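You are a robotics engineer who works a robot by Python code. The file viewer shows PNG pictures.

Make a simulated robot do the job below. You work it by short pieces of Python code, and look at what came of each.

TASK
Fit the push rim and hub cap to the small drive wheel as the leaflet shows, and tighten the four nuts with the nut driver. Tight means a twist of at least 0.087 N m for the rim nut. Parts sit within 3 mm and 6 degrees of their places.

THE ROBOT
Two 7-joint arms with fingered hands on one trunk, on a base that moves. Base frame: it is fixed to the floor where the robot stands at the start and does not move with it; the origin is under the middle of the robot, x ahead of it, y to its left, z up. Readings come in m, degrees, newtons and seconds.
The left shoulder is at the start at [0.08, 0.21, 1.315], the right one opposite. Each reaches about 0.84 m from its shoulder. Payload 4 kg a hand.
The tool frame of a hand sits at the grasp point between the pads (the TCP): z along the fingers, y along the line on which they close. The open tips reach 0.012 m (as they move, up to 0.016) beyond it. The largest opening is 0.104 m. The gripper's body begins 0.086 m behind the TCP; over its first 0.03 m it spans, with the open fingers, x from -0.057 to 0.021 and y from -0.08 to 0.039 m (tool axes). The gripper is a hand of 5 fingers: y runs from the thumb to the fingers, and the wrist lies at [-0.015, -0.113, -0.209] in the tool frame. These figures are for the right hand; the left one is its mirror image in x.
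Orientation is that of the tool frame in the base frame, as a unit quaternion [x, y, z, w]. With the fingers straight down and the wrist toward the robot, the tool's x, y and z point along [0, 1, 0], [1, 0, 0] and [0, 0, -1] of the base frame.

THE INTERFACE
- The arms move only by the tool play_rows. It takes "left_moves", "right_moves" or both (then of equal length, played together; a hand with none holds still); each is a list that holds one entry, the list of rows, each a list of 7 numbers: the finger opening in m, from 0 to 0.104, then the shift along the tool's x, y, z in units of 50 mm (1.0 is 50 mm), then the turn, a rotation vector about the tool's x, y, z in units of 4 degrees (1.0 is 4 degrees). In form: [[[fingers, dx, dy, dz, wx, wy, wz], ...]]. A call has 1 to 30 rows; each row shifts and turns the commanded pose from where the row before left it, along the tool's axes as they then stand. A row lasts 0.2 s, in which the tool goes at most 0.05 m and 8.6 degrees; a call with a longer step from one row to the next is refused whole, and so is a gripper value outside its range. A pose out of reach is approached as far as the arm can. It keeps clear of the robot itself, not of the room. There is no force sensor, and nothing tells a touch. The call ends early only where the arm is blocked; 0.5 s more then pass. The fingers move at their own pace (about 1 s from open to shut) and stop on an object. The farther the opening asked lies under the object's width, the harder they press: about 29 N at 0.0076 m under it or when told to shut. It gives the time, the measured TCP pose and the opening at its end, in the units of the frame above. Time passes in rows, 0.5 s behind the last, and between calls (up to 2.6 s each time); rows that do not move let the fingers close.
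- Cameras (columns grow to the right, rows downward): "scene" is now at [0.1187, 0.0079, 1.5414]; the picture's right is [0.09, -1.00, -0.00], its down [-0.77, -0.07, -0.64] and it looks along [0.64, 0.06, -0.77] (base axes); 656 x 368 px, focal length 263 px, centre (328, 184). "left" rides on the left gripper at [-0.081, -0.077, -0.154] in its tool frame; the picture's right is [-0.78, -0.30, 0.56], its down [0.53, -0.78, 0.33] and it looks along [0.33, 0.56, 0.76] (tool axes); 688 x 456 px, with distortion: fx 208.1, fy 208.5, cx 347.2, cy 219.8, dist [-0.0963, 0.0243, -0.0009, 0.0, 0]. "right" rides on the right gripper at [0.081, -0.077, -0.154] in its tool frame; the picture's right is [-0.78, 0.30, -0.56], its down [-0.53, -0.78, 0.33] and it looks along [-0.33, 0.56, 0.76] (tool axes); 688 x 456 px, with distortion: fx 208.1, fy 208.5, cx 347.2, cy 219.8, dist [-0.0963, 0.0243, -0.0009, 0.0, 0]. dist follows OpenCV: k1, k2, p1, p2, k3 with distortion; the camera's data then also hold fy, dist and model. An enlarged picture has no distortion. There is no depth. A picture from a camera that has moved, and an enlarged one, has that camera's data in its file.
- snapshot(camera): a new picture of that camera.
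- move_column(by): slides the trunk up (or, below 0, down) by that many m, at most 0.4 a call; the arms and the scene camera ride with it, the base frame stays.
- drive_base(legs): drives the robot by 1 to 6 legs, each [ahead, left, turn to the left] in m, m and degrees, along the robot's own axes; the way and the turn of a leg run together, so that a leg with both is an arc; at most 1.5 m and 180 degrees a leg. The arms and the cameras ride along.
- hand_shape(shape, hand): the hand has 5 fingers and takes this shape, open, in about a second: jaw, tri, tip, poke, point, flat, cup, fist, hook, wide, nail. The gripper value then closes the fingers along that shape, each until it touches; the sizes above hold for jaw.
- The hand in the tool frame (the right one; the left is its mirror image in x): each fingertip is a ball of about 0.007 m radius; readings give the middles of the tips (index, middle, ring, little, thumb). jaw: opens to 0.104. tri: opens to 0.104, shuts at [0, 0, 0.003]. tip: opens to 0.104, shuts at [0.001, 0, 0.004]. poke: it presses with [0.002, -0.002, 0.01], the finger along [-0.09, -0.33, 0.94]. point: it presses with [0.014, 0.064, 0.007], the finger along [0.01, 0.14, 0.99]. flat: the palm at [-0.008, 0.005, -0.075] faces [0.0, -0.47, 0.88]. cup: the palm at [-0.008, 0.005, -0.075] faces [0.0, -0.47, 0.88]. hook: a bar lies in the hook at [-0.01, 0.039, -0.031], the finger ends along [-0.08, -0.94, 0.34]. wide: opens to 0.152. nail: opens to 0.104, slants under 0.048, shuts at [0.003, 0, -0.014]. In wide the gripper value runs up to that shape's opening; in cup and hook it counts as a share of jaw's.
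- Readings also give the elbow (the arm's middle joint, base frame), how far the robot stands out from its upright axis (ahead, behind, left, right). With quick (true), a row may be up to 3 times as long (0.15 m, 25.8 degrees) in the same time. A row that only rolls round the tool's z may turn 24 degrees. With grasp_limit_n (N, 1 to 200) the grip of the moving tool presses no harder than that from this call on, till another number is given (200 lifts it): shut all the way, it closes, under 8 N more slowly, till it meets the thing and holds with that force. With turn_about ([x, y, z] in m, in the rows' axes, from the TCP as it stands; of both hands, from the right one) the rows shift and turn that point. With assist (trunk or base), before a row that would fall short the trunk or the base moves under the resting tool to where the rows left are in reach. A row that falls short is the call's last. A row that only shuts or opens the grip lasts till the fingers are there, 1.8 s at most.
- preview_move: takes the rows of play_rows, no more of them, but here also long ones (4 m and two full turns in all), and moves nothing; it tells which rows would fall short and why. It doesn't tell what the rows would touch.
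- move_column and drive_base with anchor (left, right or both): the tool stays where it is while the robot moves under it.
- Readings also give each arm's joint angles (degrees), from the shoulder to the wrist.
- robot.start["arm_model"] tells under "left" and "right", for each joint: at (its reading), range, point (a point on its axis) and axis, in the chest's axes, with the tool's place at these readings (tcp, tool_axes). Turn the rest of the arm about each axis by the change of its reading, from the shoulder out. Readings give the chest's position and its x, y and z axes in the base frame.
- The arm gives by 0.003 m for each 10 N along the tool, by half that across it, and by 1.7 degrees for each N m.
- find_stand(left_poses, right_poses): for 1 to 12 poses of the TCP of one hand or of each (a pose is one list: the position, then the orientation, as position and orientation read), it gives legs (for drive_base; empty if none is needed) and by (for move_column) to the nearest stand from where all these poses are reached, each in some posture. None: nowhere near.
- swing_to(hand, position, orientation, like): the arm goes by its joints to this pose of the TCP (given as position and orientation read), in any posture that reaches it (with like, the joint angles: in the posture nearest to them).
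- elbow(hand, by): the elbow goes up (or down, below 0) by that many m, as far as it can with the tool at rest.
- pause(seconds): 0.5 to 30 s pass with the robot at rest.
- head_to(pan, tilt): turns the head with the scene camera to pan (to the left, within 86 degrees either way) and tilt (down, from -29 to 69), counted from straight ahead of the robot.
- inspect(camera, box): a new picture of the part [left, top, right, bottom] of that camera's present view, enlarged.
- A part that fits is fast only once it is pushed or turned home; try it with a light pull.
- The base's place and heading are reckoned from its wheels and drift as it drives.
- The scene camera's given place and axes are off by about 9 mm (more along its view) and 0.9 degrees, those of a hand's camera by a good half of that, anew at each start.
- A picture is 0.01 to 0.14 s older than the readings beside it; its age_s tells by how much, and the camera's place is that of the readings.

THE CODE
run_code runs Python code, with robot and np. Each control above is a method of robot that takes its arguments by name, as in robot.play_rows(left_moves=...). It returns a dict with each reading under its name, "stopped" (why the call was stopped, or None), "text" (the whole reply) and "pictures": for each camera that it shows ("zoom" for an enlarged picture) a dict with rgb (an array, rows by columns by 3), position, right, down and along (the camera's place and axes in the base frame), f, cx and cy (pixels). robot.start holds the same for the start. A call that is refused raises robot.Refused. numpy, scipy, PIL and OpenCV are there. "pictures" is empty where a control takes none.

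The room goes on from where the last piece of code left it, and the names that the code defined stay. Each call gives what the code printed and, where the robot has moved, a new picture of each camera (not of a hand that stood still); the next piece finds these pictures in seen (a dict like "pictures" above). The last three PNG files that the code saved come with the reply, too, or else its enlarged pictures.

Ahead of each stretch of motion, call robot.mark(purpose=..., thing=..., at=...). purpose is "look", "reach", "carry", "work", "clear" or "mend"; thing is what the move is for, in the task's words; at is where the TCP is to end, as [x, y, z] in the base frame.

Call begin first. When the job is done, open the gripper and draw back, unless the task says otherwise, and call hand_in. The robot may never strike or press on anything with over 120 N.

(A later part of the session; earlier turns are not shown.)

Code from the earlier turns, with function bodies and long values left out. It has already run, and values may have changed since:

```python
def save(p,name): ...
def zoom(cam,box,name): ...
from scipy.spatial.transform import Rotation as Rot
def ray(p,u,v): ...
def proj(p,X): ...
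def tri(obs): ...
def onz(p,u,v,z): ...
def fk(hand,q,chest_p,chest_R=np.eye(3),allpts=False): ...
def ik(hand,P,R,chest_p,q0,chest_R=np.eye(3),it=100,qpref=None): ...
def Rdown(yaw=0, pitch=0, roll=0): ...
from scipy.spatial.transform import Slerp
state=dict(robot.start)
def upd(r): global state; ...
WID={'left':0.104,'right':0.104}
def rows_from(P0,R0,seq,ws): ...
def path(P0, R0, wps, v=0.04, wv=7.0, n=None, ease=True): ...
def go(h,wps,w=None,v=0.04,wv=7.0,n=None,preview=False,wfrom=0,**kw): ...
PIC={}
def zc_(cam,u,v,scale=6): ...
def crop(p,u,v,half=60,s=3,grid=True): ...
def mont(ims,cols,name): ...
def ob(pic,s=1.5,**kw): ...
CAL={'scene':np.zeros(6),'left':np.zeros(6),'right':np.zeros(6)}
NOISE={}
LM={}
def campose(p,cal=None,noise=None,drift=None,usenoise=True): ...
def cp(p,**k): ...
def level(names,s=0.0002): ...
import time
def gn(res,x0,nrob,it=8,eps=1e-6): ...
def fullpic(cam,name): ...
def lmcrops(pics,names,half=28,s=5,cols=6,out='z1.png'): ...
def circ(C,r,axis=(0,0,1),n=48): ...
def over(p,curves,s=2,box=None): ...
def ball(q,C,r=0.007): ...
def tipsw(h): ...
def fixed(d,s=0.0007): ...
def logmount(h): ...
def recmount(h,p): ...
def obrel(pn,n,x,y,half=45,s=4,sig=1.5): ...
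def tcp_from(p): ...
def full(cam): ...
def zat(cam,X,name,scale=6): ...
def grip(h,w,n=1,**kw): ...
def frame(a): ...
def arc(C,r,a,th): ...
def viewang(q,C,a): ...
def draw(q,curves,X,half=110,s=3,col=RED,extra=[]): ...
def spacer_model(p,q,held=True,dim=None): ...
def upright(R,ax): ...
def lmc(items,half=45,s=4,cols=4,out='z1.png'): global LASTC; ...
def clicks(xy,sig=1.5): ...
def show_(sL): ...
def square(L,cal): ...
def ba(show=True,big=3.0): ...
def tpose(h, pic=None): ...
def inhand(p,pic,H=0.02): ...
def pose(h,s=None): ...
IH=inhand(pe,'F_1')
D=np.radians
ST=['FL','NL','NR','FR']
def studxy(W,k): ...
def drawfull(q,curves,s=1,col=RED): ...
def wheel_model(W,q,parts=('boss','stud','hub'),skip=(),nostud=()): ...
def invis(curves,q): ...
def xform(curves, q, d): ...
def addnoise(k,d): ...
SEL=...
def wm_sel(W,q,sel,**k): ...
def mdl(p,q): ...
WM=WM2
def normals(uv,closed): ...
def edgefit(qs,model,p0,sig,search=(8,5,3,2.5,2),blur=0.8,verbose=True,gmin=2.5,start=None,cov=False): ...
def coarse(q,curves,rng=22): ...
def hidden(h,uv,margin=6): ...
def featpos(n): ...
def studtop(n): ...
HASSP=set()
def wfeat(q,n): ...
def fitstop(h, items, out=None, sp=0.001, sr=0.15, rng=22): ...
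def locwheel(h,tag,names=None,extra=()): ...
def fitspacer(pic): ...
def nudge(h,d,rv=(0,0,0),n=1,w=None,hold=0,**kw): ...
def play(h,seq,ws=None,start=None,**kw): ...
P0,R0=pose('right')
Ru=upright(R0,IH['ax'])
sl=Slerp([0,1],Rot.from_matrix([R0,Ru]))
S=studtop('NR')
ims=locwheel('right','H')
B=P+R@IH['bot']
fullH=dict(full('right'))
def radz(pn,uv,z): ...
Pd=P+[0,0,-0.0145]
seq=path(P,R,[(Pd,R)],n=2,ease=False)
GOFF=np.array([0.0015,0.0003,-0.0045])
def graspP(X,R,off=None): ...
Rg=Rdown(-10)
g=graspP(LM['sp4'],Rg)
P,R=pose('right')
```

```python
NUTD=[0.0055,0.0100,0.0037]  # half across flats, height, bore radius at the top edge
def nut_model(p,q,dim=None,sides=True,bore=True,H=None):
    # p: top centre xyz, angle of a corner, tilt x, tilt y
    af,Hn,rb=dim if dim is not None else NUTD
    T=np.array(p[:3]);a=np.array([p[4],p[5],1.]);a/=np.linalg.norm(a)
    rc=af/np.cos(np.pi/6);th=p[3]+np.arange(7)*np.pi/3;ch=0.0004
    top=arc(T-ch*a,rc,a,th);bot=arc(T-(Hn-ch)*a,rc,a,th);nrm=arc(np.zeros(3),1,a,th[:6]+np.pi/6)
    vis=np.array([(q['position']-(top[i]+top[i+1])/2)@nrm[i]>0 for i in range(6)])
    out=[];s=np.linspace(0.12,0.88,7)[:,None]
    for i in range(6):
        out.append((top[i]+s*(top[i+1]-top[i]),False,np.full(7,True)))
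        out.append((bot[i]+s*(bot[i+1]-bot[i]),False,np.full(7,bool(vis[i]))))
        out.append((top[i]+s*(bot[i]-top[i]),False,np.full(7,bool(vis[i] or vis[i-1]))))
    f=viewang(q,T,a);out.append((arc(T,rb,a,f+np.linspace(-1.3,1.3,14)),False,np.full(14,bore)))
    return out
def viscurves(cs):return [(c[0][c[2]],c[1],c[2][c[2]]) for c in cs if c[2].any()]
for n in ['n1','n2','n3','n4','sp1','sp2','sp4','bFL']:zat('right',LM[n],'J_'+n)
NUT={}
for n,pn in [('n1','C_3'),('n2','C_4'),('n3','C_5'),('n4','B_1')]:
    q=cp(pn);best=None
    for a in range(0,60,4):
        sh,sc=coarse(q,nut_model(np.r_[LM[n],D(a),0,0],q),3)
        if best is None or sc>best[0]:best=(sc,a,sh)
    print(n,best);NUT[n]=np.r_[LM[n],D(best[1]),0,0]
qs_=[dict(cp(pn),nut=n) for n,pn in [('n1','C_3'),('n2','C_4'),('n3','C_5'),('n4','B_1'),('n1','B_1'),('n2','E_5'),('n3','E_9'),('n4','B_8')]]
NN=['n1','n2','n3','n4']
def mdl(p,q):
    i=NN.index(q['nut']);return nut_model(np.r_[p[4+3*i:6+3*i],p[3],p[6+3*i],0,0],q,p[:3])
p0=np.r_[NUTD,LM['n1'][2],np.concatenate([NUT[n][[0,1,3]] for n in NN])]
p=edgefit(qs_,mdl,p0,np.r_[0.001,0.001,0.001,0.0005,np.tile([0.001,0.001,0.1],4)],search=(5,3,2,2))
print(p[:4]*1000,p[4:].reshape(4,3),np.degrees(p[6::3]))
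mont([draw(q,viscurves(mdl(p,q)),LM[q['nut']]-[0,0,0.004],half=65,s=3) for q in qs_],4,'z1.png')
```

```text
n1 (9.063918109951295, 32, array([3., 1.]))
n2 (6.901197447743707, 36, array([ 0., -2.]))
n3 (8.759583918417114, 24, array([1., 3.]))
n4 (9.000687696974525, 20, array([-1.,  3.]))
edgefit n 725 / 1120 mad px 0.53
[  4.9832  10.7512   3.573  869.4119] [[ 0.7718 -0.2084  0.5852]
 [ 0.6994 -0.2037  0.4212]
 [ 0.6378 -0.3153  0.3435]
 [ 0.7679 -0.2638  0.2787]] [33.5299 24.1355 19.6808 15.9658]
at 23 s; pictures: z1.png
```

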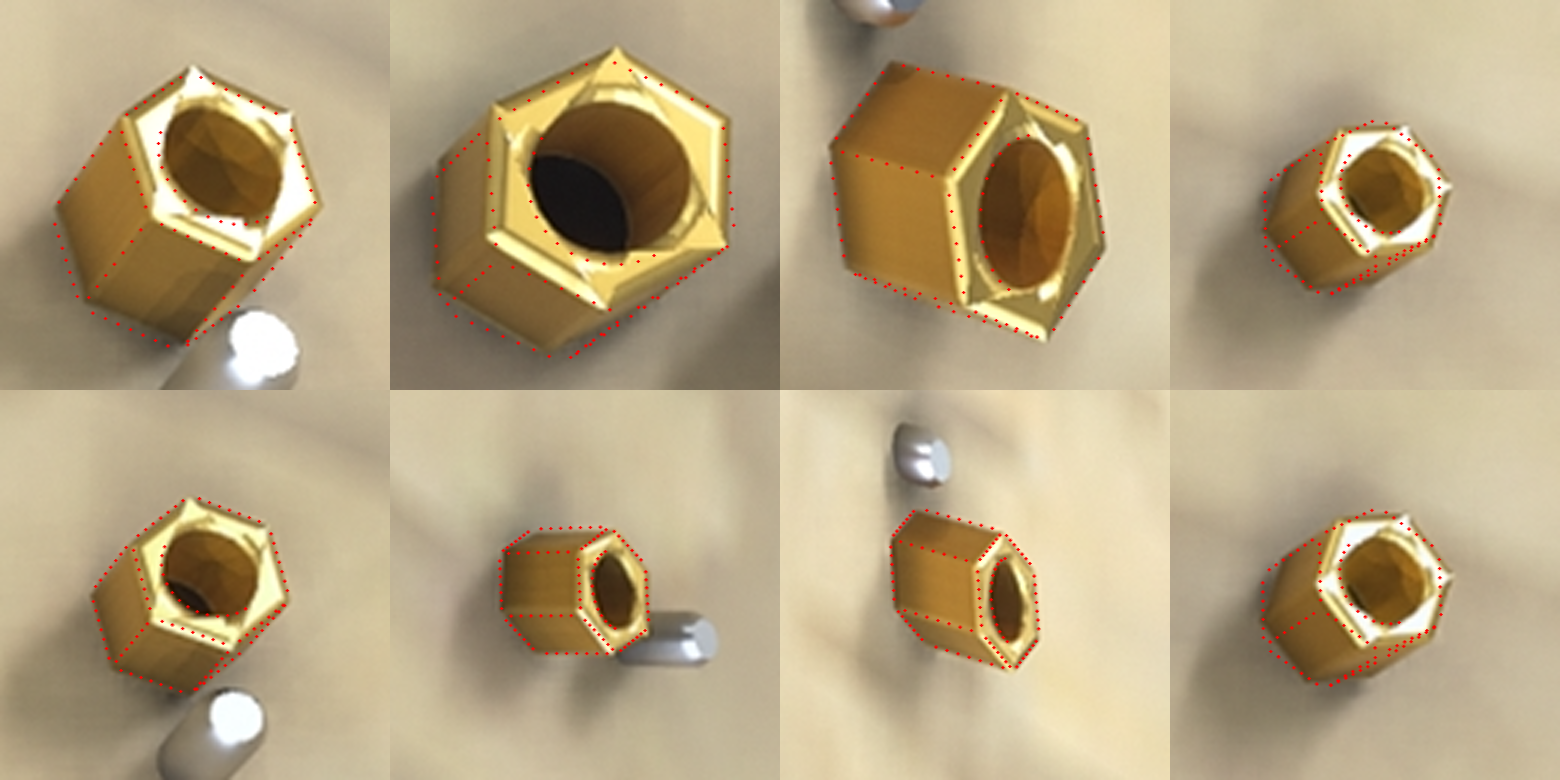

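```python
NUTD=[0.005,0.0102,0.0034]
def nut_model(p,q,dim=None,bore=True):
    af,Hn,rb=dim if dim is not None else NUTD
    T=np.array(p[:3]);a=np.array([p[4],p[5],1.]);a/=np.linalg.norm(a)
    rc=af/np.cos(np.pi/6);th=p[3]+np.arange(7)*np.pi/3;ch=0.0004
    top=arc(T-ch*a,rc,a,th);bot=arc(T-(Hn-ch)*a,rc,a,th);nrm=arc(np.zeros(3),1,a,th[:6]+np.pi/6)
    vis=np.array([(q['position']-(top[i]+top[i+1])/2)@nrm[i]>0 for i in range(6)])
    out=[];s=np.linspace(0.12,0.88,7)[:,None]
    for i in range(6):
        out.append((top[i]+s*(top[i+1]-top[i]),False,np.full(7,not vis[i])))
        out.append((bot[i]+s*(bot[i+1]-bot[i]),False,np.full(7,bool(vis[i]))))
        out.append((top[i]+s*(bot[i]-top[i]),False,np.full(7,bool(vis[i] or vis[i-1]))))
    f=viewang(q,T,a);out.append((arc(T,rb,a,f+np.linspace(-1.2,1.2,14)),False,np.full(14,bore)))
    return out
MAP=dict(WM);MAP.update(zB=0.8597,nH=0.0102,nAF=0.005,nrb=0.0034,spH=0.0197,spr=0.008,spc=0.0037,rscr=0.004)
for n in NN:MAP[n+'x'],MAP[n+'y'],MAP[n+'a']=NUT[n][0],NUT[n][1],NUT[n][3]
MAP.update(n1a=D(33.5),n2a=D(24),n3a=D(19.7),n4a=D(45))
for n in ['sp1','sp2','sp3','sp4','bFL','bNL','bNR','bFR']:MAP[n+'x'],MAP[n+'y']=LM[n][:2]
def fpos(n,M=None):
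    M=M or MAP
    if n in ST or n=='hub':return featpos(n)
    return np.array([M[n+'x'],M[n+'y'],M['zB']+(M['nH'] if n[0]=='n' else M['spH'] if n[0]=='s' else 0)])
def feat(n,q,M=None,nostud=()):
    M=M or MAP
    if n in ST or n=='hub':return wm_sel(M,q,[n],nostud=nostud)
    X=fpos(n,M)
    if n[0]=='n':return nut_model(np.r_[X,M[n+'a'],0,0],q,(M['nAF'],M['nH'],M['nrb']))
    if n[0]=='s':return spacer_model(np.r_[X,0,0],q,False,(M['spr'],M['spc'],M['spH']))
    return [(circ(X+[0,0,0.0002],M['rscr'],n=24),True,np.ones(24,bool))]
ITEMS=[(pn,n) for pn,ns in SEL.items() for n in ns]
ITEMS+=[(t+'_'+n,n) for t in 'FGH' for n in ['FL','NL','FR','hub']]+[('F_NR','NR'),('G_NR','NR')]
ITEMS+=[('A_board','sp1'),('A_board','n1'),('A_board','n2'),('A_board2','n3'),('A_board2','bNL'),('A_board2','bNR'),
('B_1','n1'),('B_1','n4'),('B_2','sp3'),('B_2','sp4'),('B_4','bFL'),('B_8','sp1'),('B_5','bNL'),('B_6','bNR'),
('C_1','sp3'),('C_2','bFL'),('C_3','n1'),('C_3','sp1'),('C_4','n2'),('C_5','n3'),('E_5','n2'),('E_9','n3'),('E_8','bNL'),('E_10','bNR'),
('As_board','bFL'),('As_board','sp2'),('As_board','sp3'),('As_board','n2'),('As_board','n4')]
def locboard(h,tag,names,take=True):
    items=[]
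    for n in names:
        if take:zat(h,fpos(n),tag+'_'+n)
        items.append((tag+'_'+n,(lambda n:lambda q:feat(n,q))(n)))
    return fitstop(h,items)
ims=locboard('right','J',['n1','n2','n3','sp1','sp2','sp4','bFL'],take=False)
q=cp('J_n4');best=[]
for a in range(0,60,3):
    MAP['n4a']=D(a);best.append((coarse(q,feat('n4',q),4)[1],a))
print(sorted(best)[-4:]);MAP['n4a']=D(max(best)[1])
ITEMS+=[('J_'+n,n) for n in ['n1','n2','n3','n4','sp1','sp2','sp4','bFL']]
def grandfit(search=(5,3,2),calrot=True,show=True):
    qs=[dict(cp(pn,usenoise=False),name=pn,f_=n) for pn,n in ITEMS]
    stops=sorted({(q['cam'],q['t']) for q in qs});ks=[k for k in MAP if k not in('rrim','zrim')];nk=len(ks)
    def sg_(k):return 0.1 if k in('n1a','n2a','n3a','n4a') else 0.01 if k=='phi' else 0.003
    def mdl(p,q):
        M=dict(zip(ks,p));i=stops.index((q['cam'],q['t']));d=p[nk+9+6*i:nk+15+6*i].copy()
        cs=xform(feat(q['f_'],q,M),q,d)
        if q['cam']=='right':
            Rc=np.array([q['right'],q['down'],q['along']]).T;cs=xform(cs,q,np.r_[0,0,0,Rc@p[nk:nk+3]])
        elif q['cam']=='scene':
            Rc=np.array([q['right'],q['down'],q['along']]).T;cs=xform(cs,q,np.r_[Rc@p[nk+3:nk+6],Rc@p[nk+6:nk+9]])
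        return cs
    p0=np.r_[[MAP[k] for k in ks],np.zeros(9+6*len(stops))]
    stt=np.r_[[MAP[k] for k in ks],np.zeros(9),np.concatenate([NOISE.get(k,np.zeros(6)) for k in stops])]
    sig=np.r_[[sg_(k) for k in ks],[D(0.15)]*3,[0.002]*3,[D(0.15)]*3,np.tile([0.0007]*3+[D(0.08)]*3,len(stops))]
    p,sd=edgefit(qs,mdl,p0,sig,search=search,start=stt,cov=True)
    MAP.update(dict(zip(ks,map(float,p))));WM.update({k:MAP[k] for k in WM})
    CAL['right'][3:]=(Rot.from_rotvec(CAL['right'][3:])*Rot.from_rotvec(p[nk:nk+3])).as_rotvec()
    CAL['scene'][:3]+=p[nk+3:nk+6];CAL['scene'][3:]=(Rot.from_rotvec(CAL['scene'][3:])*Rot.from_rotvec(p[nk+6:nk+9])).as_rotvec()
    for i,k in enumerate(stops):NOISE[k]=p[nk+9+6*i:nk+15+6*i]
    if show:
        print({k:round(v*1000,2) for k,v in MAP.items()});print('calrot',np.degrees(p[nk:nk+3]),p[nk+3:nk+6]*1000,np.degrees(p[nk+6:nk+9]))
        for k in stops:print(k,(NOISE[k][:3]*1000).round(2),np.degrees(NOISE[k][3:]).round(3))
t0=time.time();grandfit();print(time.time()-t0)
its=[i for i in ITEMS if i[1] not in ST+['hub']]
mont([draw(cp(pn),viscurves(feat(n,cp(pn))),fpos(n)-[0,0,0.004],half=90,s=1) for pn,n in its],8,'z1.png')
```

```text
edgefit n 611 / 810 mad px 0.49
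stop ('right', 23.4) corr mm [ 0.46 -1.94 -0.54] deg [ 0.338  0.177 -0.082] sd [0.16 0.21 0.09] [('J_n1', [-6.0, -5.0], 10.7), ('J_n2', [-6.0, -4.0], 7.9), ('J_n3', [-2.0, -1.0], 10.8), ('J_sp1', [-3.0, -6.0], 13.0), ('J_sp2', [1.0, -6.0], 13.1), ('J_sp4', [-1.0, -5.0], 13.3), ('J_bFL', [-7.0, -5.0], 14.0)]
[(9.922316548882948, 0), (10.184159206551714, 51), (10.542750607405294, 57), (10.629606928058761, 54)]
edgefit n 5882 / 7122 mad px 0.26
{'cx': 752.89, 'cy': 107.36, 'phi': 844.88, 'rs': 162.12, 'zs': 930.03, 'zb': 900.26, 'rb': 10.88, 'chb': 1.33, 'rstud': 2.64, 'rtop': 2.12, 'zh': 913.85, 'rho': 25.88, 'rhi': 18.93, 'zhole': 907.64, 'rhole': 6.28, 'rrim': 181.0, 'zrim': 902.0, 'zB': 859.35, 'nH': 10.3, 'nAF': 4.95, 'nrb': 3.44, 'spH': 19.8, 'spr': 7.98, 'spc': 3.67, 'rscr': 3.96, 'n1x': 771.26, 'n1y': -207.75, 'n1a': 592.14, 'n2x': 699.18, 'n2y': -203.09, 'n2a': 285.86, 'n3x': 637.67, 'n3y': -314.61, 'n3a': 336.15, 'n4x': 767.69, 'n4y': -263.34, 'n4a': 962.08, 'sp1x': 815.53, 'sp1y': -245.71, 'sp2x': 800.21, 'sp2y': -307.15, 'sp3x': 714.01, 'sp3y': -264.68, 'sp4x': 739.63, 'sp4y': -314.91, 'bFLx': 839.4, 'bFLy': -168.12, 'bNLx': 549.7, 'bNLy': -185.51, 'bNRx': 560.41, 'bNRy': -365.45, 'bFRx': 851.02, 'bFRy': -348.89}
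calrot [-0.0489 -0.108  -0.0743] [0.3407 0.9155 0.379 ] [-0.0028 -0.0385 -0.0386]
('right', 5.4) [ 1.76  0.67 -0.04] [-0.045 -0.052  0.018]
('right', 8.3) [-0.63  0.01 -0.25] [0.012 0.028 0.033]
('right', 10.5) [ 0.07 -0.03 -0.1 ] [0.038 0.041 0.011]
('right', 14.5) [-1.18  0.01  0.35] [ 0.04   0.032 -0.016]
('right', 15.7) [ 0.94 -0.15  0.82] [-0.03   0.043 -0.005]
('right', 16.4) [0.36 0.21 0.16] [ 0.012 -0.073 -0.008]
('right', 17.8) [-0.88 -0.13 -0.25] [-0.017  0.008  0.019]
('right', 23.4) [-0.16 -0.75 -0.62] [ 0.009 -0.001 -0.031]
('scene', 5.4) [-0.05 -0.05 -0.11] [0.001 0.001 0.015]
9.28018856048584
at 23 s; pictures: z1.png
```

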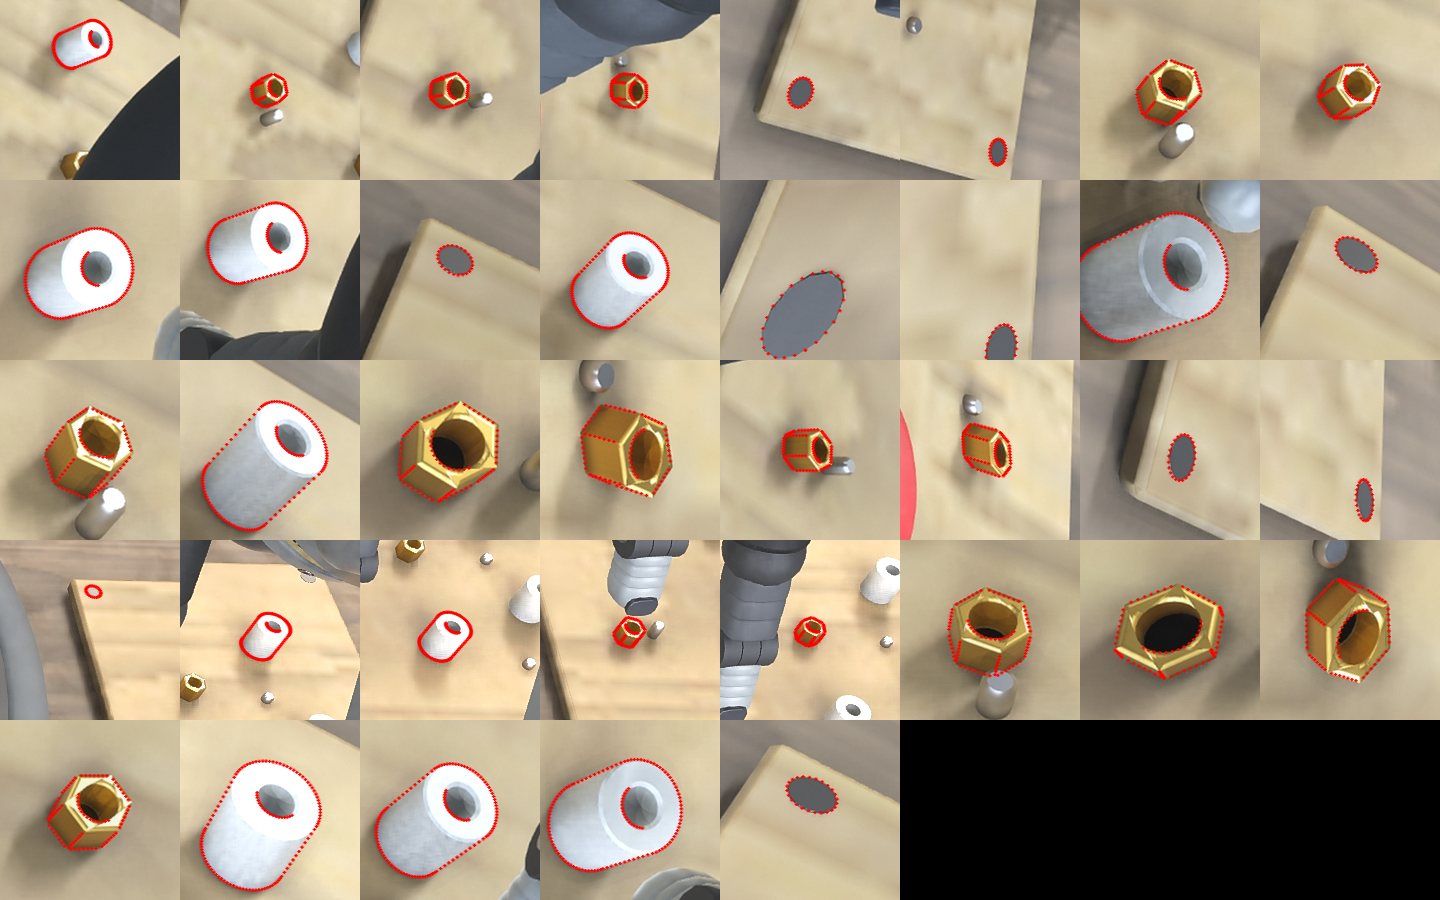

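```python
def fitstop(h,items,out=None,sp=0.0009,sr=0.05,rng=24,_f=fitstop):return _f(h,items,out,sp,sr,rng)
def pick_spacer(n,tag,others,force=8):
    P,R=pose('right');Rg=Rdown(-10);g=graspP(fpos(n),Rg)
    seq=path(P,R,[(g+[0,0,0.018],Rg),(g,Rg)],v=0.014)
    r=play('right',seq+[seq[-1]]*2,ws=[0.034]*(len(seq)+1)+[0.0],grasp_limit_n=force)
    print('width',state['right_width'],state['t'])
    ims=locboard('right',tag,others);PIC[tag+'_1']=zc_('right',335,262)
    q=cp(tag+'_1');pe=edgefit([q],spacer_model,np.r_[fpos(n),0,0],[0.003,0.003,1e-5,0.05,0.05]);IH.update(inhand(pe,tag+'_1'))
    print(IH,'err',(pose('right')[0]-g)*1000,'spacer moved',(pe[:3]-fpos(n))*1000,pe[3:])
    mont(ims,6,'z1.png');mont([draw(q,spacer_model(pe,q),pe[:3]-[0,0,0.01],half=120,s=3)],1,'z2.png')
SPD=[MAP['spr'],MAP['spc'],MAP['spH']]
pick_spacer('sp4','K',['n1','n2','n3','n4','sp1','bFL'])
```

```text
width 0.0078 26.5
edgefit n 453 / 706 mad px 0.46
stop ('right', 26.5) corr mm [0.43 0.34 0.22] deg [ 0.016 -0.048 -0.09 ] sd [0.09 0.12 0.07] [('K_n1', [0.0, 5.0], 10.2), ('K_n2', [0.0, 6.0], 9.4), ('K_n3', [3.0, 4.0], 10.9), ('K_n4', [0.0, 3.0], 10.9), ('K_sp1', [-1.0, 4.0], 12.3), ('K_bFL', [-1.0, 3.0], 14.0)]
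edgefit n 46 / 90 mad px 0.49
{'top': array([ 0.0028, -0.0015, -0.0048]), 'bot': array([0.0036, 0.0023, 0.0149]), 'ax': array([-0.04  , -0.1881, -0.9813])} err [ 0.127  -0.9042 -0.2746] spacer moved [-1.3983  0.6823 -0.    ] [-0.1959 -0.0101]
at 26 s; pictures: scene, right, z1.png, z2.png
```

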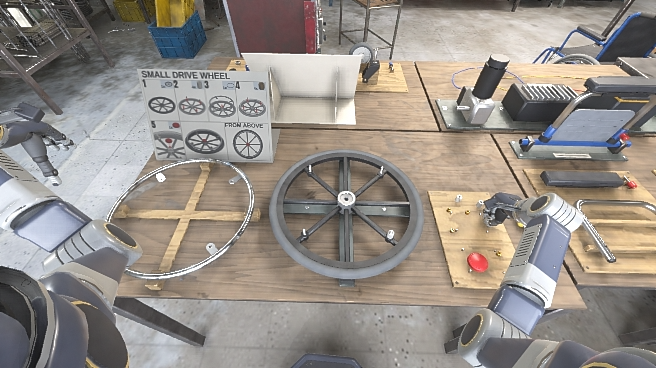

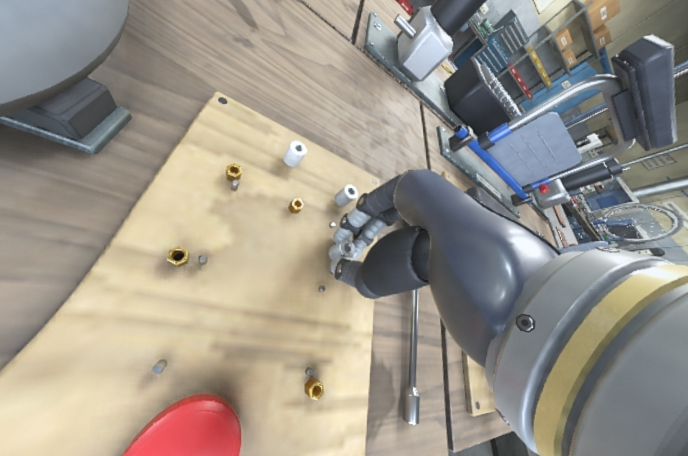

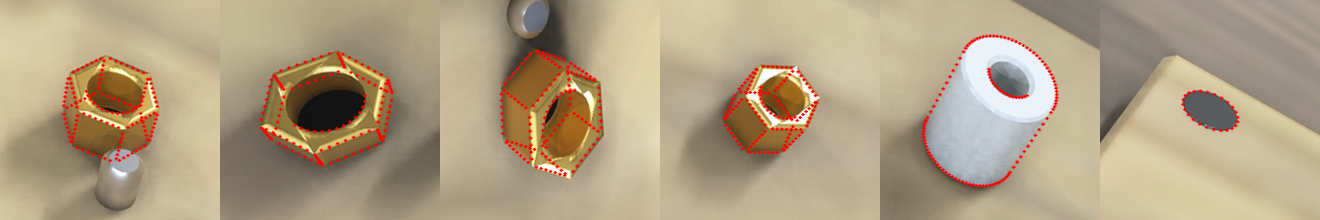

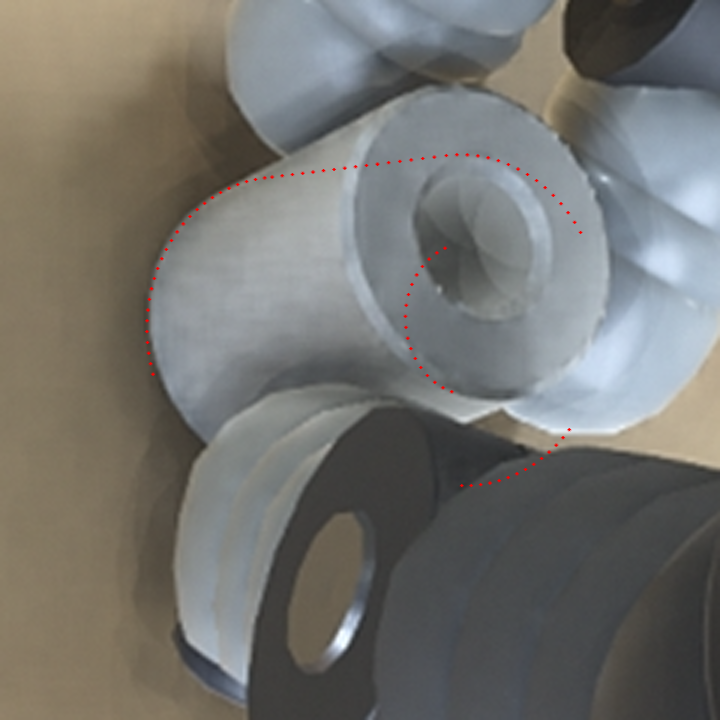

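```python
def fit_held(pic,T0,a0=(0,0),model=None,sigz=1e-5):
    q=cp(pic);p0=np.r_[T0,a0]
    sh,sc=coarse(q,spacer_model(p0,q),34)
    uv=proj(q,p0[:3])+sh;T=onz(q,uv[0],uv[1],p0[2])
    pe=edgefit([q],spacer_model,np.r_[T,a0],[0.003,0.003,sigz,0.06,0.06],search=(6,4,3,2,2))
    IH.update(inhand(pe,pic))
    return pe,draw(q,spacer_model(pe,q),pe[:3]-[0,0,0.01],half=120,s=3)
pe,im=fit_held('K_1',fpos('sp4'));print(IH,(pe[:3]-fpos('sp4'))*1000,pe[3:],state['right_fingertips'])
zat('scene',fpos('sp4'),'Ks_1');qs=cp('Ks_1')
mont([im,draw(qs,spacer_model(pe,qs,False),pe[:3],half=90,s=4)],2,'z1.png')
```

```text
edgefit n 87 / 90 mad px 0.25
{'top': array([ 0.0039,  0.0024, -0.0048]), 'bot': array([0.0033, 0.0023, 0.0152]), 'ax': array([ 0.0283,  0.0053, -0.9996])} [ 2.6121  1.0732 -0.    ] [0.0101 0.0242] [[0.0092, 0.0143, 0.0039], [-0.0091, 0.0084, 0.0046], [-0.0243, -0.0069, -0.061], [-0.0364, -0.007, -0.0665], [-0.0005, -0.0108, 0.0035]]
at 26 s; pictures: z1.png
```

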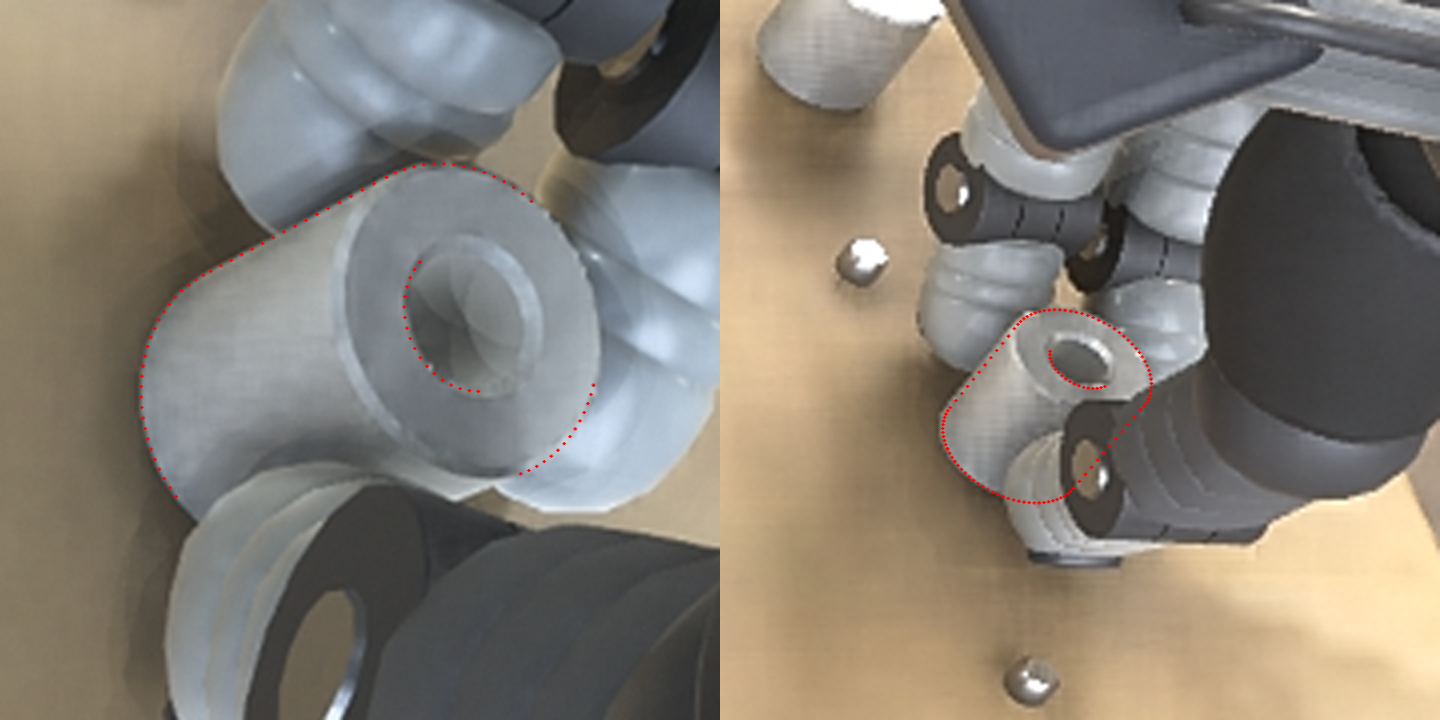

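```python
def carry_to(stud,yaw,gap=0.005,zmid=0.985,thing='spacer',lift=0.035):
    P,R=pose('right');Rt=upright(Rdown(yaw),IH['ax']);Pt=studtop(stud)+[0,0,gap]-Rt@IH['bot']
    robot.mark(purpose='carry',thing=thing,at=(Pt-[0,0,0.03]).tolist())
    sl=Slerp([0,1],Rot.from_matrix([R,Rt]))
    return go('right',[(P+[0,0,lift],R),(np.r_[P[:2]*0.6+Pt[:2]*0.4,zmid],sl(0.45).as_matrix()),(Pt+[0,0,0.018],Rt),(Pt,Rt)],v=0.038)
def measure_sp(stud,tag):
    ims=locwheel('right',tag);PIC[tag+'_1']=zc_('right',330,262)
    P,R=pose('right');a=R@IH['ax']
    pe,im=fit_held(tag+'_1',P+R@IH['top'],a[:2]/a[2])
    B=P+R@IH['bot'];print(IH,state['right_width']);print('d mm',(studtop(stud)-B)*1000,'axis',R@IH['ax'])
    mont(ims,5,'z1.png');mont([im],1,'z2.png')
r=carry_to('FR',5)
measure_sp('FR','L')
```

```text
right at [ 0.872  -0.0013  0.9518] err mm [-0.0943  2.8848  1.4343] deg [ 0.13 -0.19  0.05] w 0.0078 rows 13 t 29.7
edgefit n 234 / 318 mad px 0.3
stop ('right', 29.7) corr mm [ 0.76 -0.54  0.01] deg [ 0.013  0.003 -0.071] sd [0.16 0.11 0.08] [('L_FL', [-11.0, 0.0], 10.4), ('L_FR', [-4.0, 1.0], 10.8), ('L_hub', [-17.0, 8.0], 7.6)]
edgefit n 87 / 90 mad px 0.25
{'top': array([ 0.0039,  0.0027, -0.0048]), 'bot': array([0.0034, 0.0021, 0.0152]), 'ax': array([ 0.0214,  0.0321, -0.9993])} 0.0078
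d mm [-0.4039 -2.4064 -6.4442] axis [ 0.0239 -0.0069  0.9997]
at 30 s; pictures: scene, right, z1.png, z2.png
```

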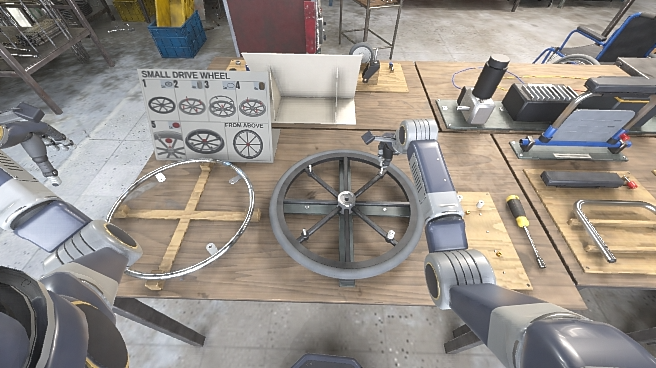

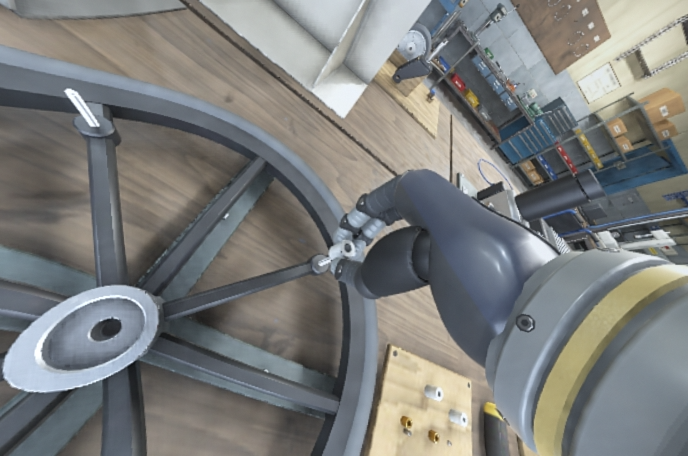

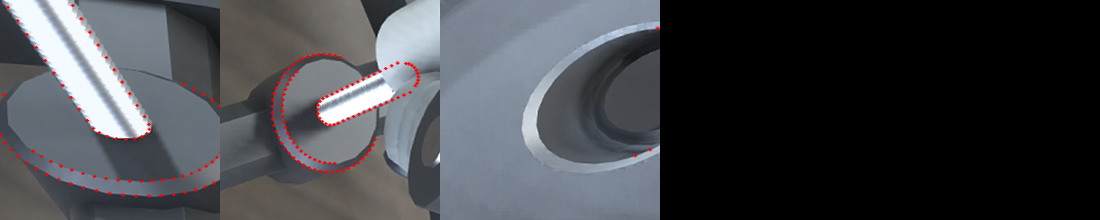

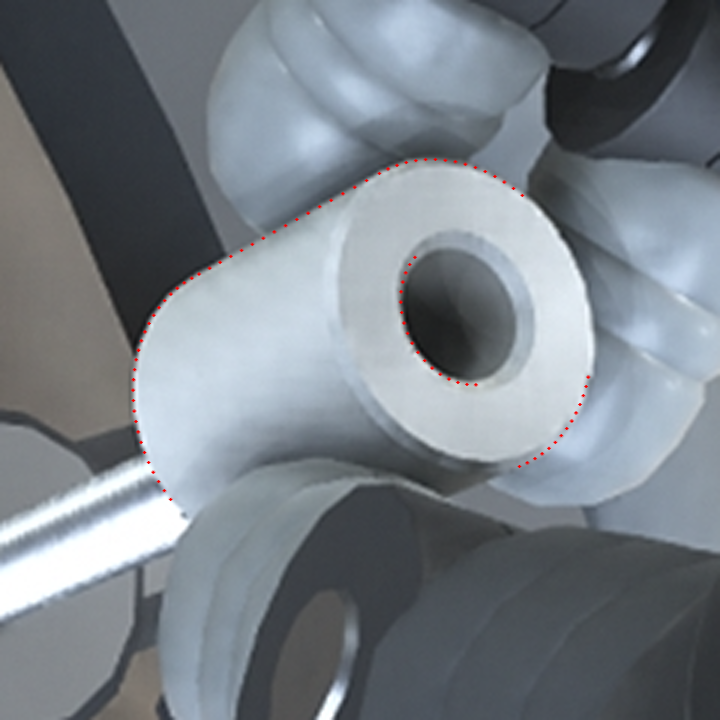

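```python
MOV=[]
def align(stud,gap,tiltf=1.0,bias=(0,0,0)):
    P,R=pose('right');Ru=upright(R,IH['ax']);Ru=Slerp([0,1],Rot.from_matrix([R,Ru]))(tiltf).as_matrix()
    S=studtop(stud)+np.array(bias);h0=(P+R@IH['bot']-S)[2]
    seq=[(S+[0,0,max(gap,(h0*2+gap)/3)]-Ru@IH['bot'],Ru),(S+[0,0,gap]-Ru@IH['bot'],Ru)]
    MOV.append(dict(P0=P,R0=R,P1=seq[-1][0],R1=seq[-1][1],q0=state['right_joint angles']))
    return play('right',seq)
def moverr():
    P,R=pose('right');m=MOV[-1];m.update(P=P,R=R,q=state['right_joint angles'])
    print('asked',((m['P1']-m['P0'])*1000).round(1),'err',((P-m['P1'])*1000).round(2),Rot.from_matrix(R@m['R1'].T).as_rotvec(degrees=True).round(2))
align('FR',0.002)
measure_sp('FR','M');moverr()
```

```text
edgefit n 231 / 318 mad px 0.3
stop ('right', 30.5) corr mm [ 0.38 -0.4  -0.21] deg [-0.004  0.004 -0.058] sd [0.16 0.1  0.08] [('M_FL', [-10.0, -2.0], 9.6), ('M_FR', [-3.0, 0.0], 11.0), ('M_hub', [-15.0, 5.0], 6.0)]
edgefit n 87 / 90 mad px 0.25
{'top': array([ 0.0038,  0.0027, -0.0048]), 'bot': array([0.0035, 0.0021, 0.0152]), 'ax': array([ 0.0193,  0.0334, -0.9993])} 0.0078
d mm [-0.2478  0.4554 -1.0462] axis [ 0.0011 -0.0004  1.    ]
asked [-0.8 -2.3 -4.5] err [ 0.26 -0.45 -0.95] [-0.09 -0.03  0.01]
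at 31 s; pictures: scene, right, z1.png, z2.png
```

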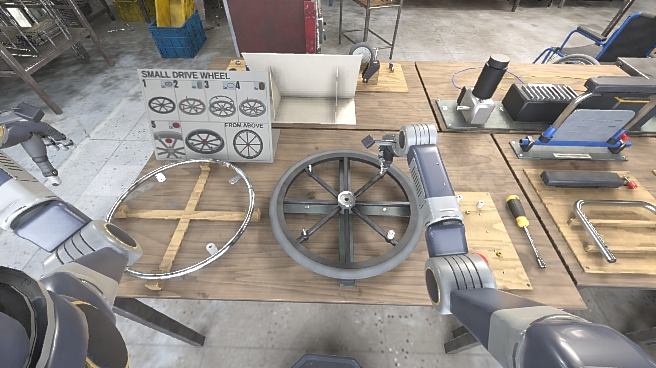

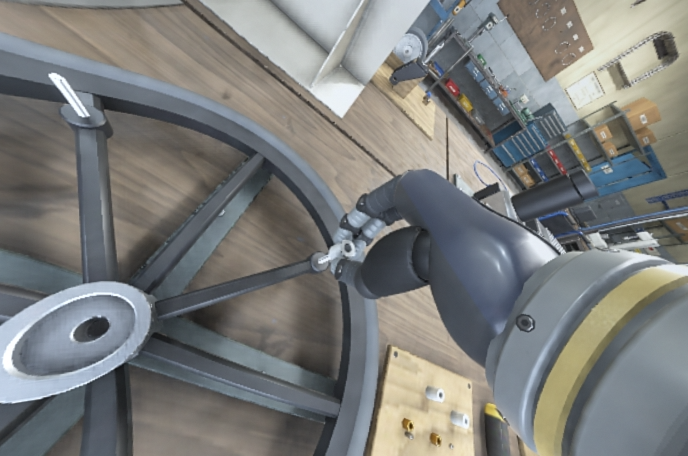

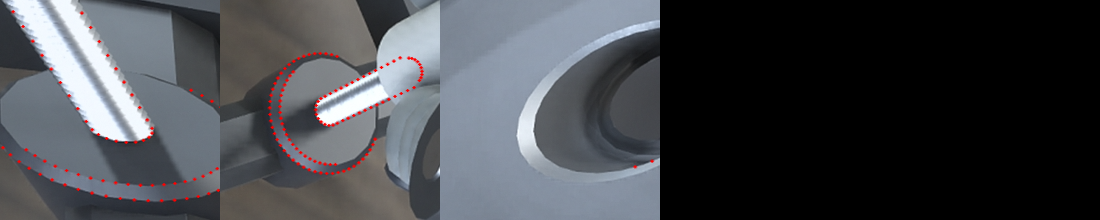

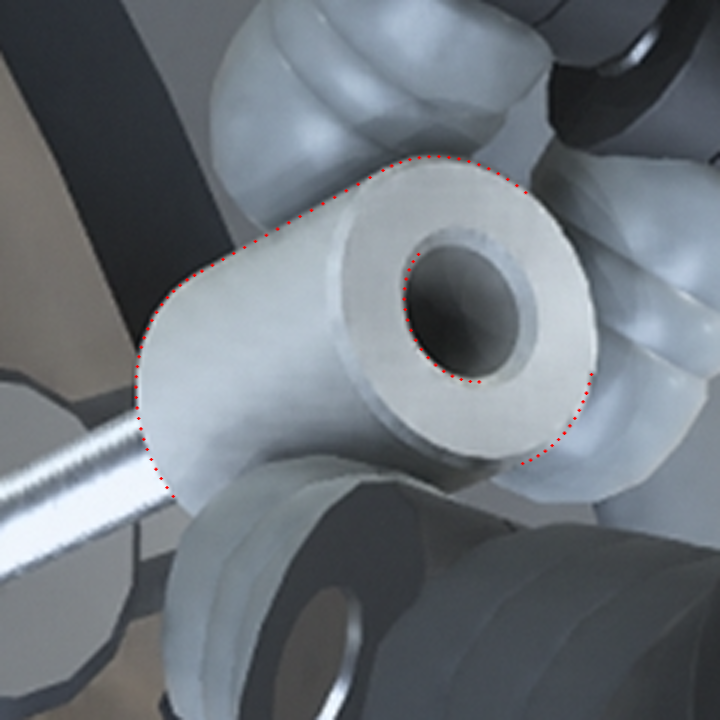

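```python
def insert_sp(stud,tag):
    P,R=pose('right');S=studtop(stud);old=dict(IH)
    seq=[(S+[0,0,dz]-R@IH['bot'],R) for dz in(-0.001,-0.005,-0.011,-0.017)]
    play('right',seq);PIC[tag+'_1']=zc_('right',330,262)
    P,R=pose('right');a=R@IH['ax'];pe,im=fit_held(tag+'_1',P+R@IH['top'],a[:2]/a[2])
    sl=np.linalg.norm(IH['top']-old['top']);print('slip mm',sl*1000,state['right_width'])
    if sl>0.0015:
        save(PIC[tag+'_1'],'z1.png');return False
    P,R=seq[-1];Pd=P+[0,0,-0.0105]
    play('right',[(P+[0,0,-0.006],R),(Pd,R)],start=(P,R))
    robot.mark(purpose='clear',thing='spacer',at=(Pd+[0,0,0.03]).tolist())
    play('right',[(Pd,R),(Pd+[0,0,0.012],R),(Pd+[0,0,0.03],R)],ws=[0.03]*3,start=(Pd,R))
    HASSP.add(stud);PIC[tag+'_2']=zc_('right',325,265);save(PIC[tag+'_2'],'z1.png');return True
GOFF=np.array([0.0005,0.001,-0.0045])
def hover_sp(n):
    Rg=Rdown(-10);g=graspP(fpos(n),Rg);robot.mark(purpose='reach',thing='spacer',at=g.tolist())
    P,R=pose('right');sl=Slerp([0,1],Rot.from_matrix([R,Rg]))
    return go('right',[(np.r_[P[:2]*0.6+g[:2]*0.4,0.972],sl(0.4).as_matrix()),(g+[0,0,0.05],Rg),(g+[0,0,0.03],Rg)],w=0.034)
if insert_sp('FR','N'):
    hover_sp('sp1')
    ims=locboard('right','O',['n1','n2','n4','sp1','bFL']);mont(ims,6,'z2.png')
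```

```text
edgefit n 89 / 90 mad px 0.23
slip mm 0.37821769764678803 0.0075
right at [ 0.8136 -0.2436  0.9045] err mm [-0.8125  2.4361 -0.1427] deg [0.18 0.1  0.16] w 0.0308 rows 9 t 37.6
edgefit n 367 / 566 mad px 0.51
stop ('right', 37.6) corr mm [-0.23 -0.35  0.62] deg [-0.023  0.003  0.04 ] sd [0.17 0.15 0.1 ] [('O_n1', [-3.0, -3.0], 10.2), ('O_n2', [-5.0, -4.0], 9.2), ('O_n4', [-4.0, -3.0], 10.9), ('O_sp1', [-3.0, -1.0], 12.1), ('O_bFL', [-2.0, -2.0], 14.0)]
at 38 s; pictures: scene, right, z1.png, z2.png
```

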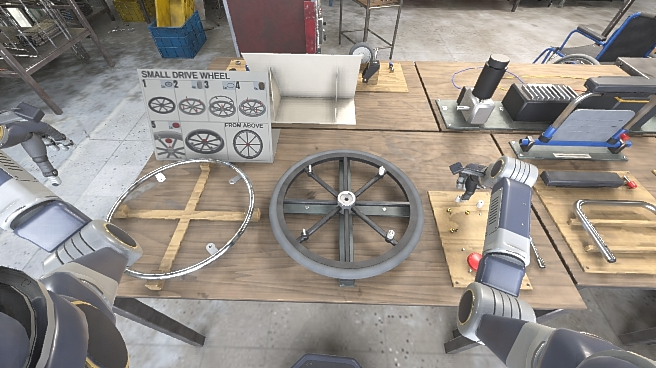

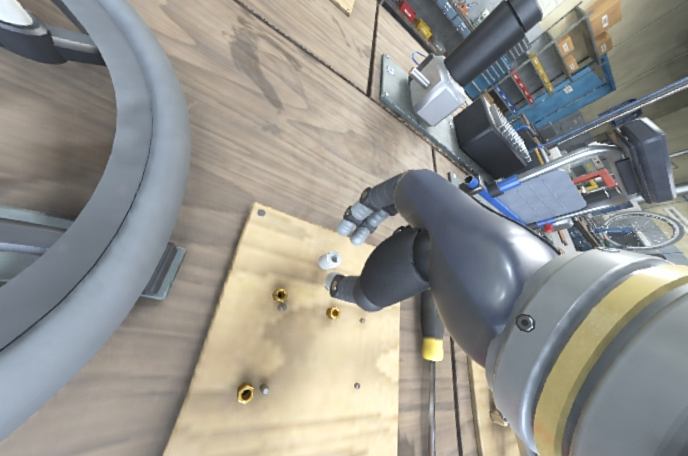

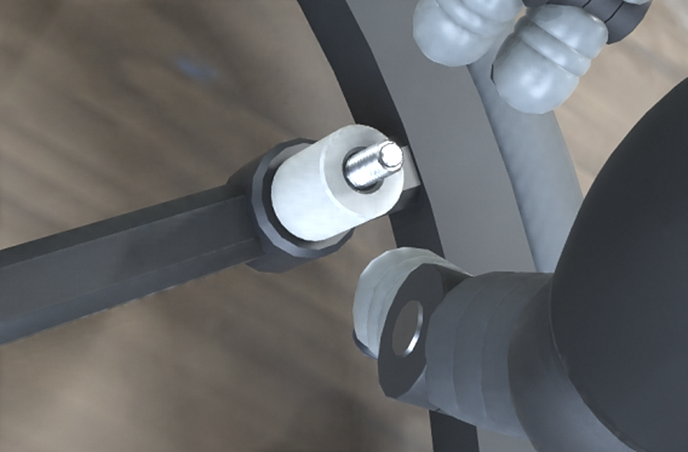

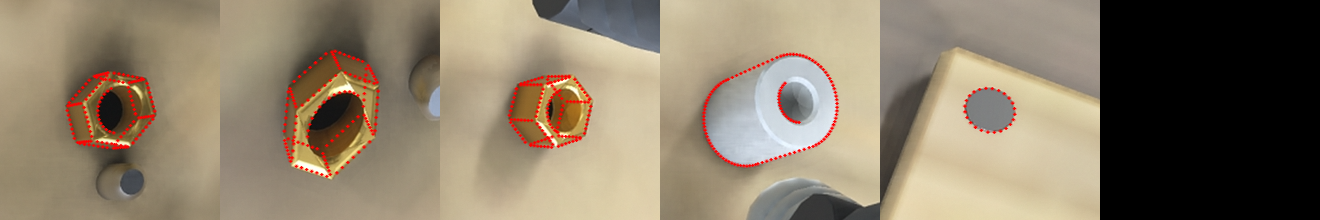

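```python
def pick_spacer(n,tag,others,force=7.5):
    P,R=pose('right');Rg=Rdown(-10);g=graspP(fpos(n),Rg)
    seq=path(P,R,[(g+[0,0,0.018],Rg),(g,Rg)],v=0.014)
    r=play('right',seq+[seq[-1]]*2,ws=[0.034]*(len(seq)+1)+[0.0],grasp_limit_n=force)
    print('width',state['right_width'],state['t'],state['right_fingertips'])
    ims=locboard('right',tag,others);PIC[tag+'_1']=zc_('right',335,262)
    pe,im=fit_held(tag+'_1',fpos(n))
    print(IH,'err',(pose('right')[0]-g)*1000,'spacer moved',(pe[:3]-fpos(n))*1000,pe[3:])
    mont(ims,6,'z1.png');mont([im],1,'z2.png')
pick_spacer('sp1','P',['n1','n2','n4','bFL'])
```

```text
width 0.0077 39.9 [[0.0088, 0.0107, 0.0036], [-0.0095, 0.008, 0.0042], [-0.0244, -0.007, -0.0577], [-0.0358, -0.0076, -0.0643], [0.0008, -0.0118, 0.0027]]
edgefit n 252 / 444 mad px 0.53
stop ('right', 39.9) corr mm [-0.15 -0.93 -1.01] deg [ 0.014 -0.024 -0.074] sd [0.14 0.13 0.09] [('P_n1', [-4.0, -3.0], 10.2), ('P_n2', [-7.0, 3.0], 8.9), ('P_n4', [-1.0, -3.0], 9.1), ('P_bFL', [-6.0, -4.0], 14.0)]
edgefit n 88 / 90 mad px 0.25
{'top': array([ 0.0028,  0.0005, -0.0057]), 'bot': array([0.0025, 0.    , 0.0143]), 'ax': array([ 0.0137,  0.0271, -0.9995])} err [-0.0959 -1.8752 -1.1943] spacer moved [-0.1159  0.4306  0.0001] [0.0333 0.0077]
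at 40 s; pictures: scene, right, z1.png, z2.png
```

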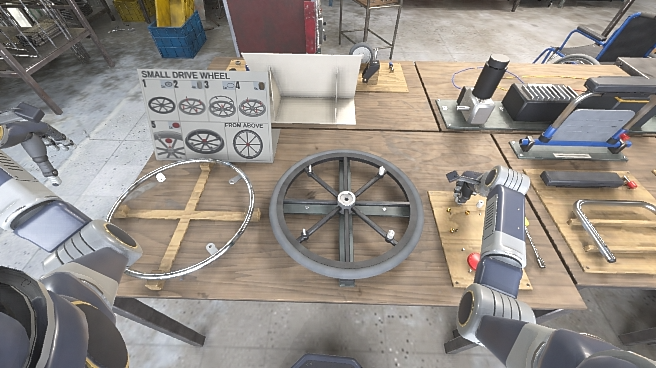

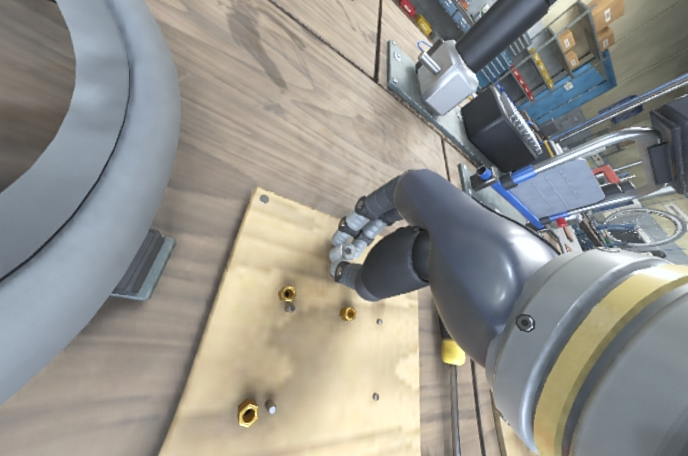

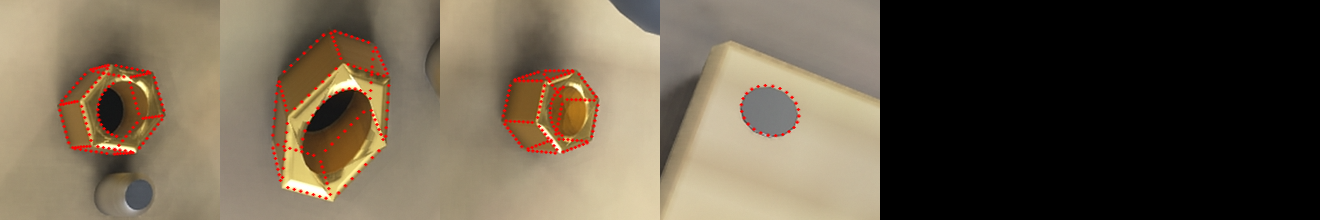

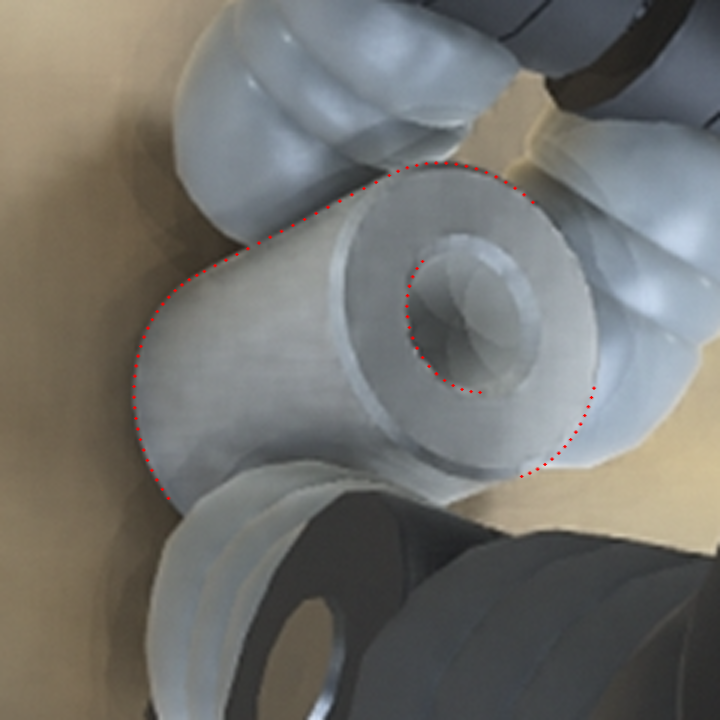

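```python
r=carry_to('FL',20,gap=0.006,zmid=0.99)
measure_sp('FL','Q')
```

```text
right at [0.8611 0.2269 0.9506] err mm [0.023  0.9658 0.0757] deg [0.05 0.07 0.26] w 0.0061 rows 16 t 43.6
edgefit n 168 / 184 mad px 0.25
stop ('right', 43.6) corr mm [ 0.6  -0.68 -0.67] deg [ 0.03  -0.004 -0.035] sd [0.2  0.15 0.26] [('Q_FL', [-3.0, -1.0], 10.8), ('Q_FR', [1.0, 1.0], 11.9)]
edgefit n 84 / 90 mad px 0.29
{'top': array([ 0.0026,  0.0003, -0.0057]), 'bot': array([0.0026, 0.0001, 0.0143]), 'ax': array([ 0.0017,  0.01  , -0.9999])} 0.0061
d mm [-0.662  -0.4329 -5.3996] axis [-0.0109 -0.0185  0.9998]
at 44 s; pictures: scene, right, z1.png, z2.png
```

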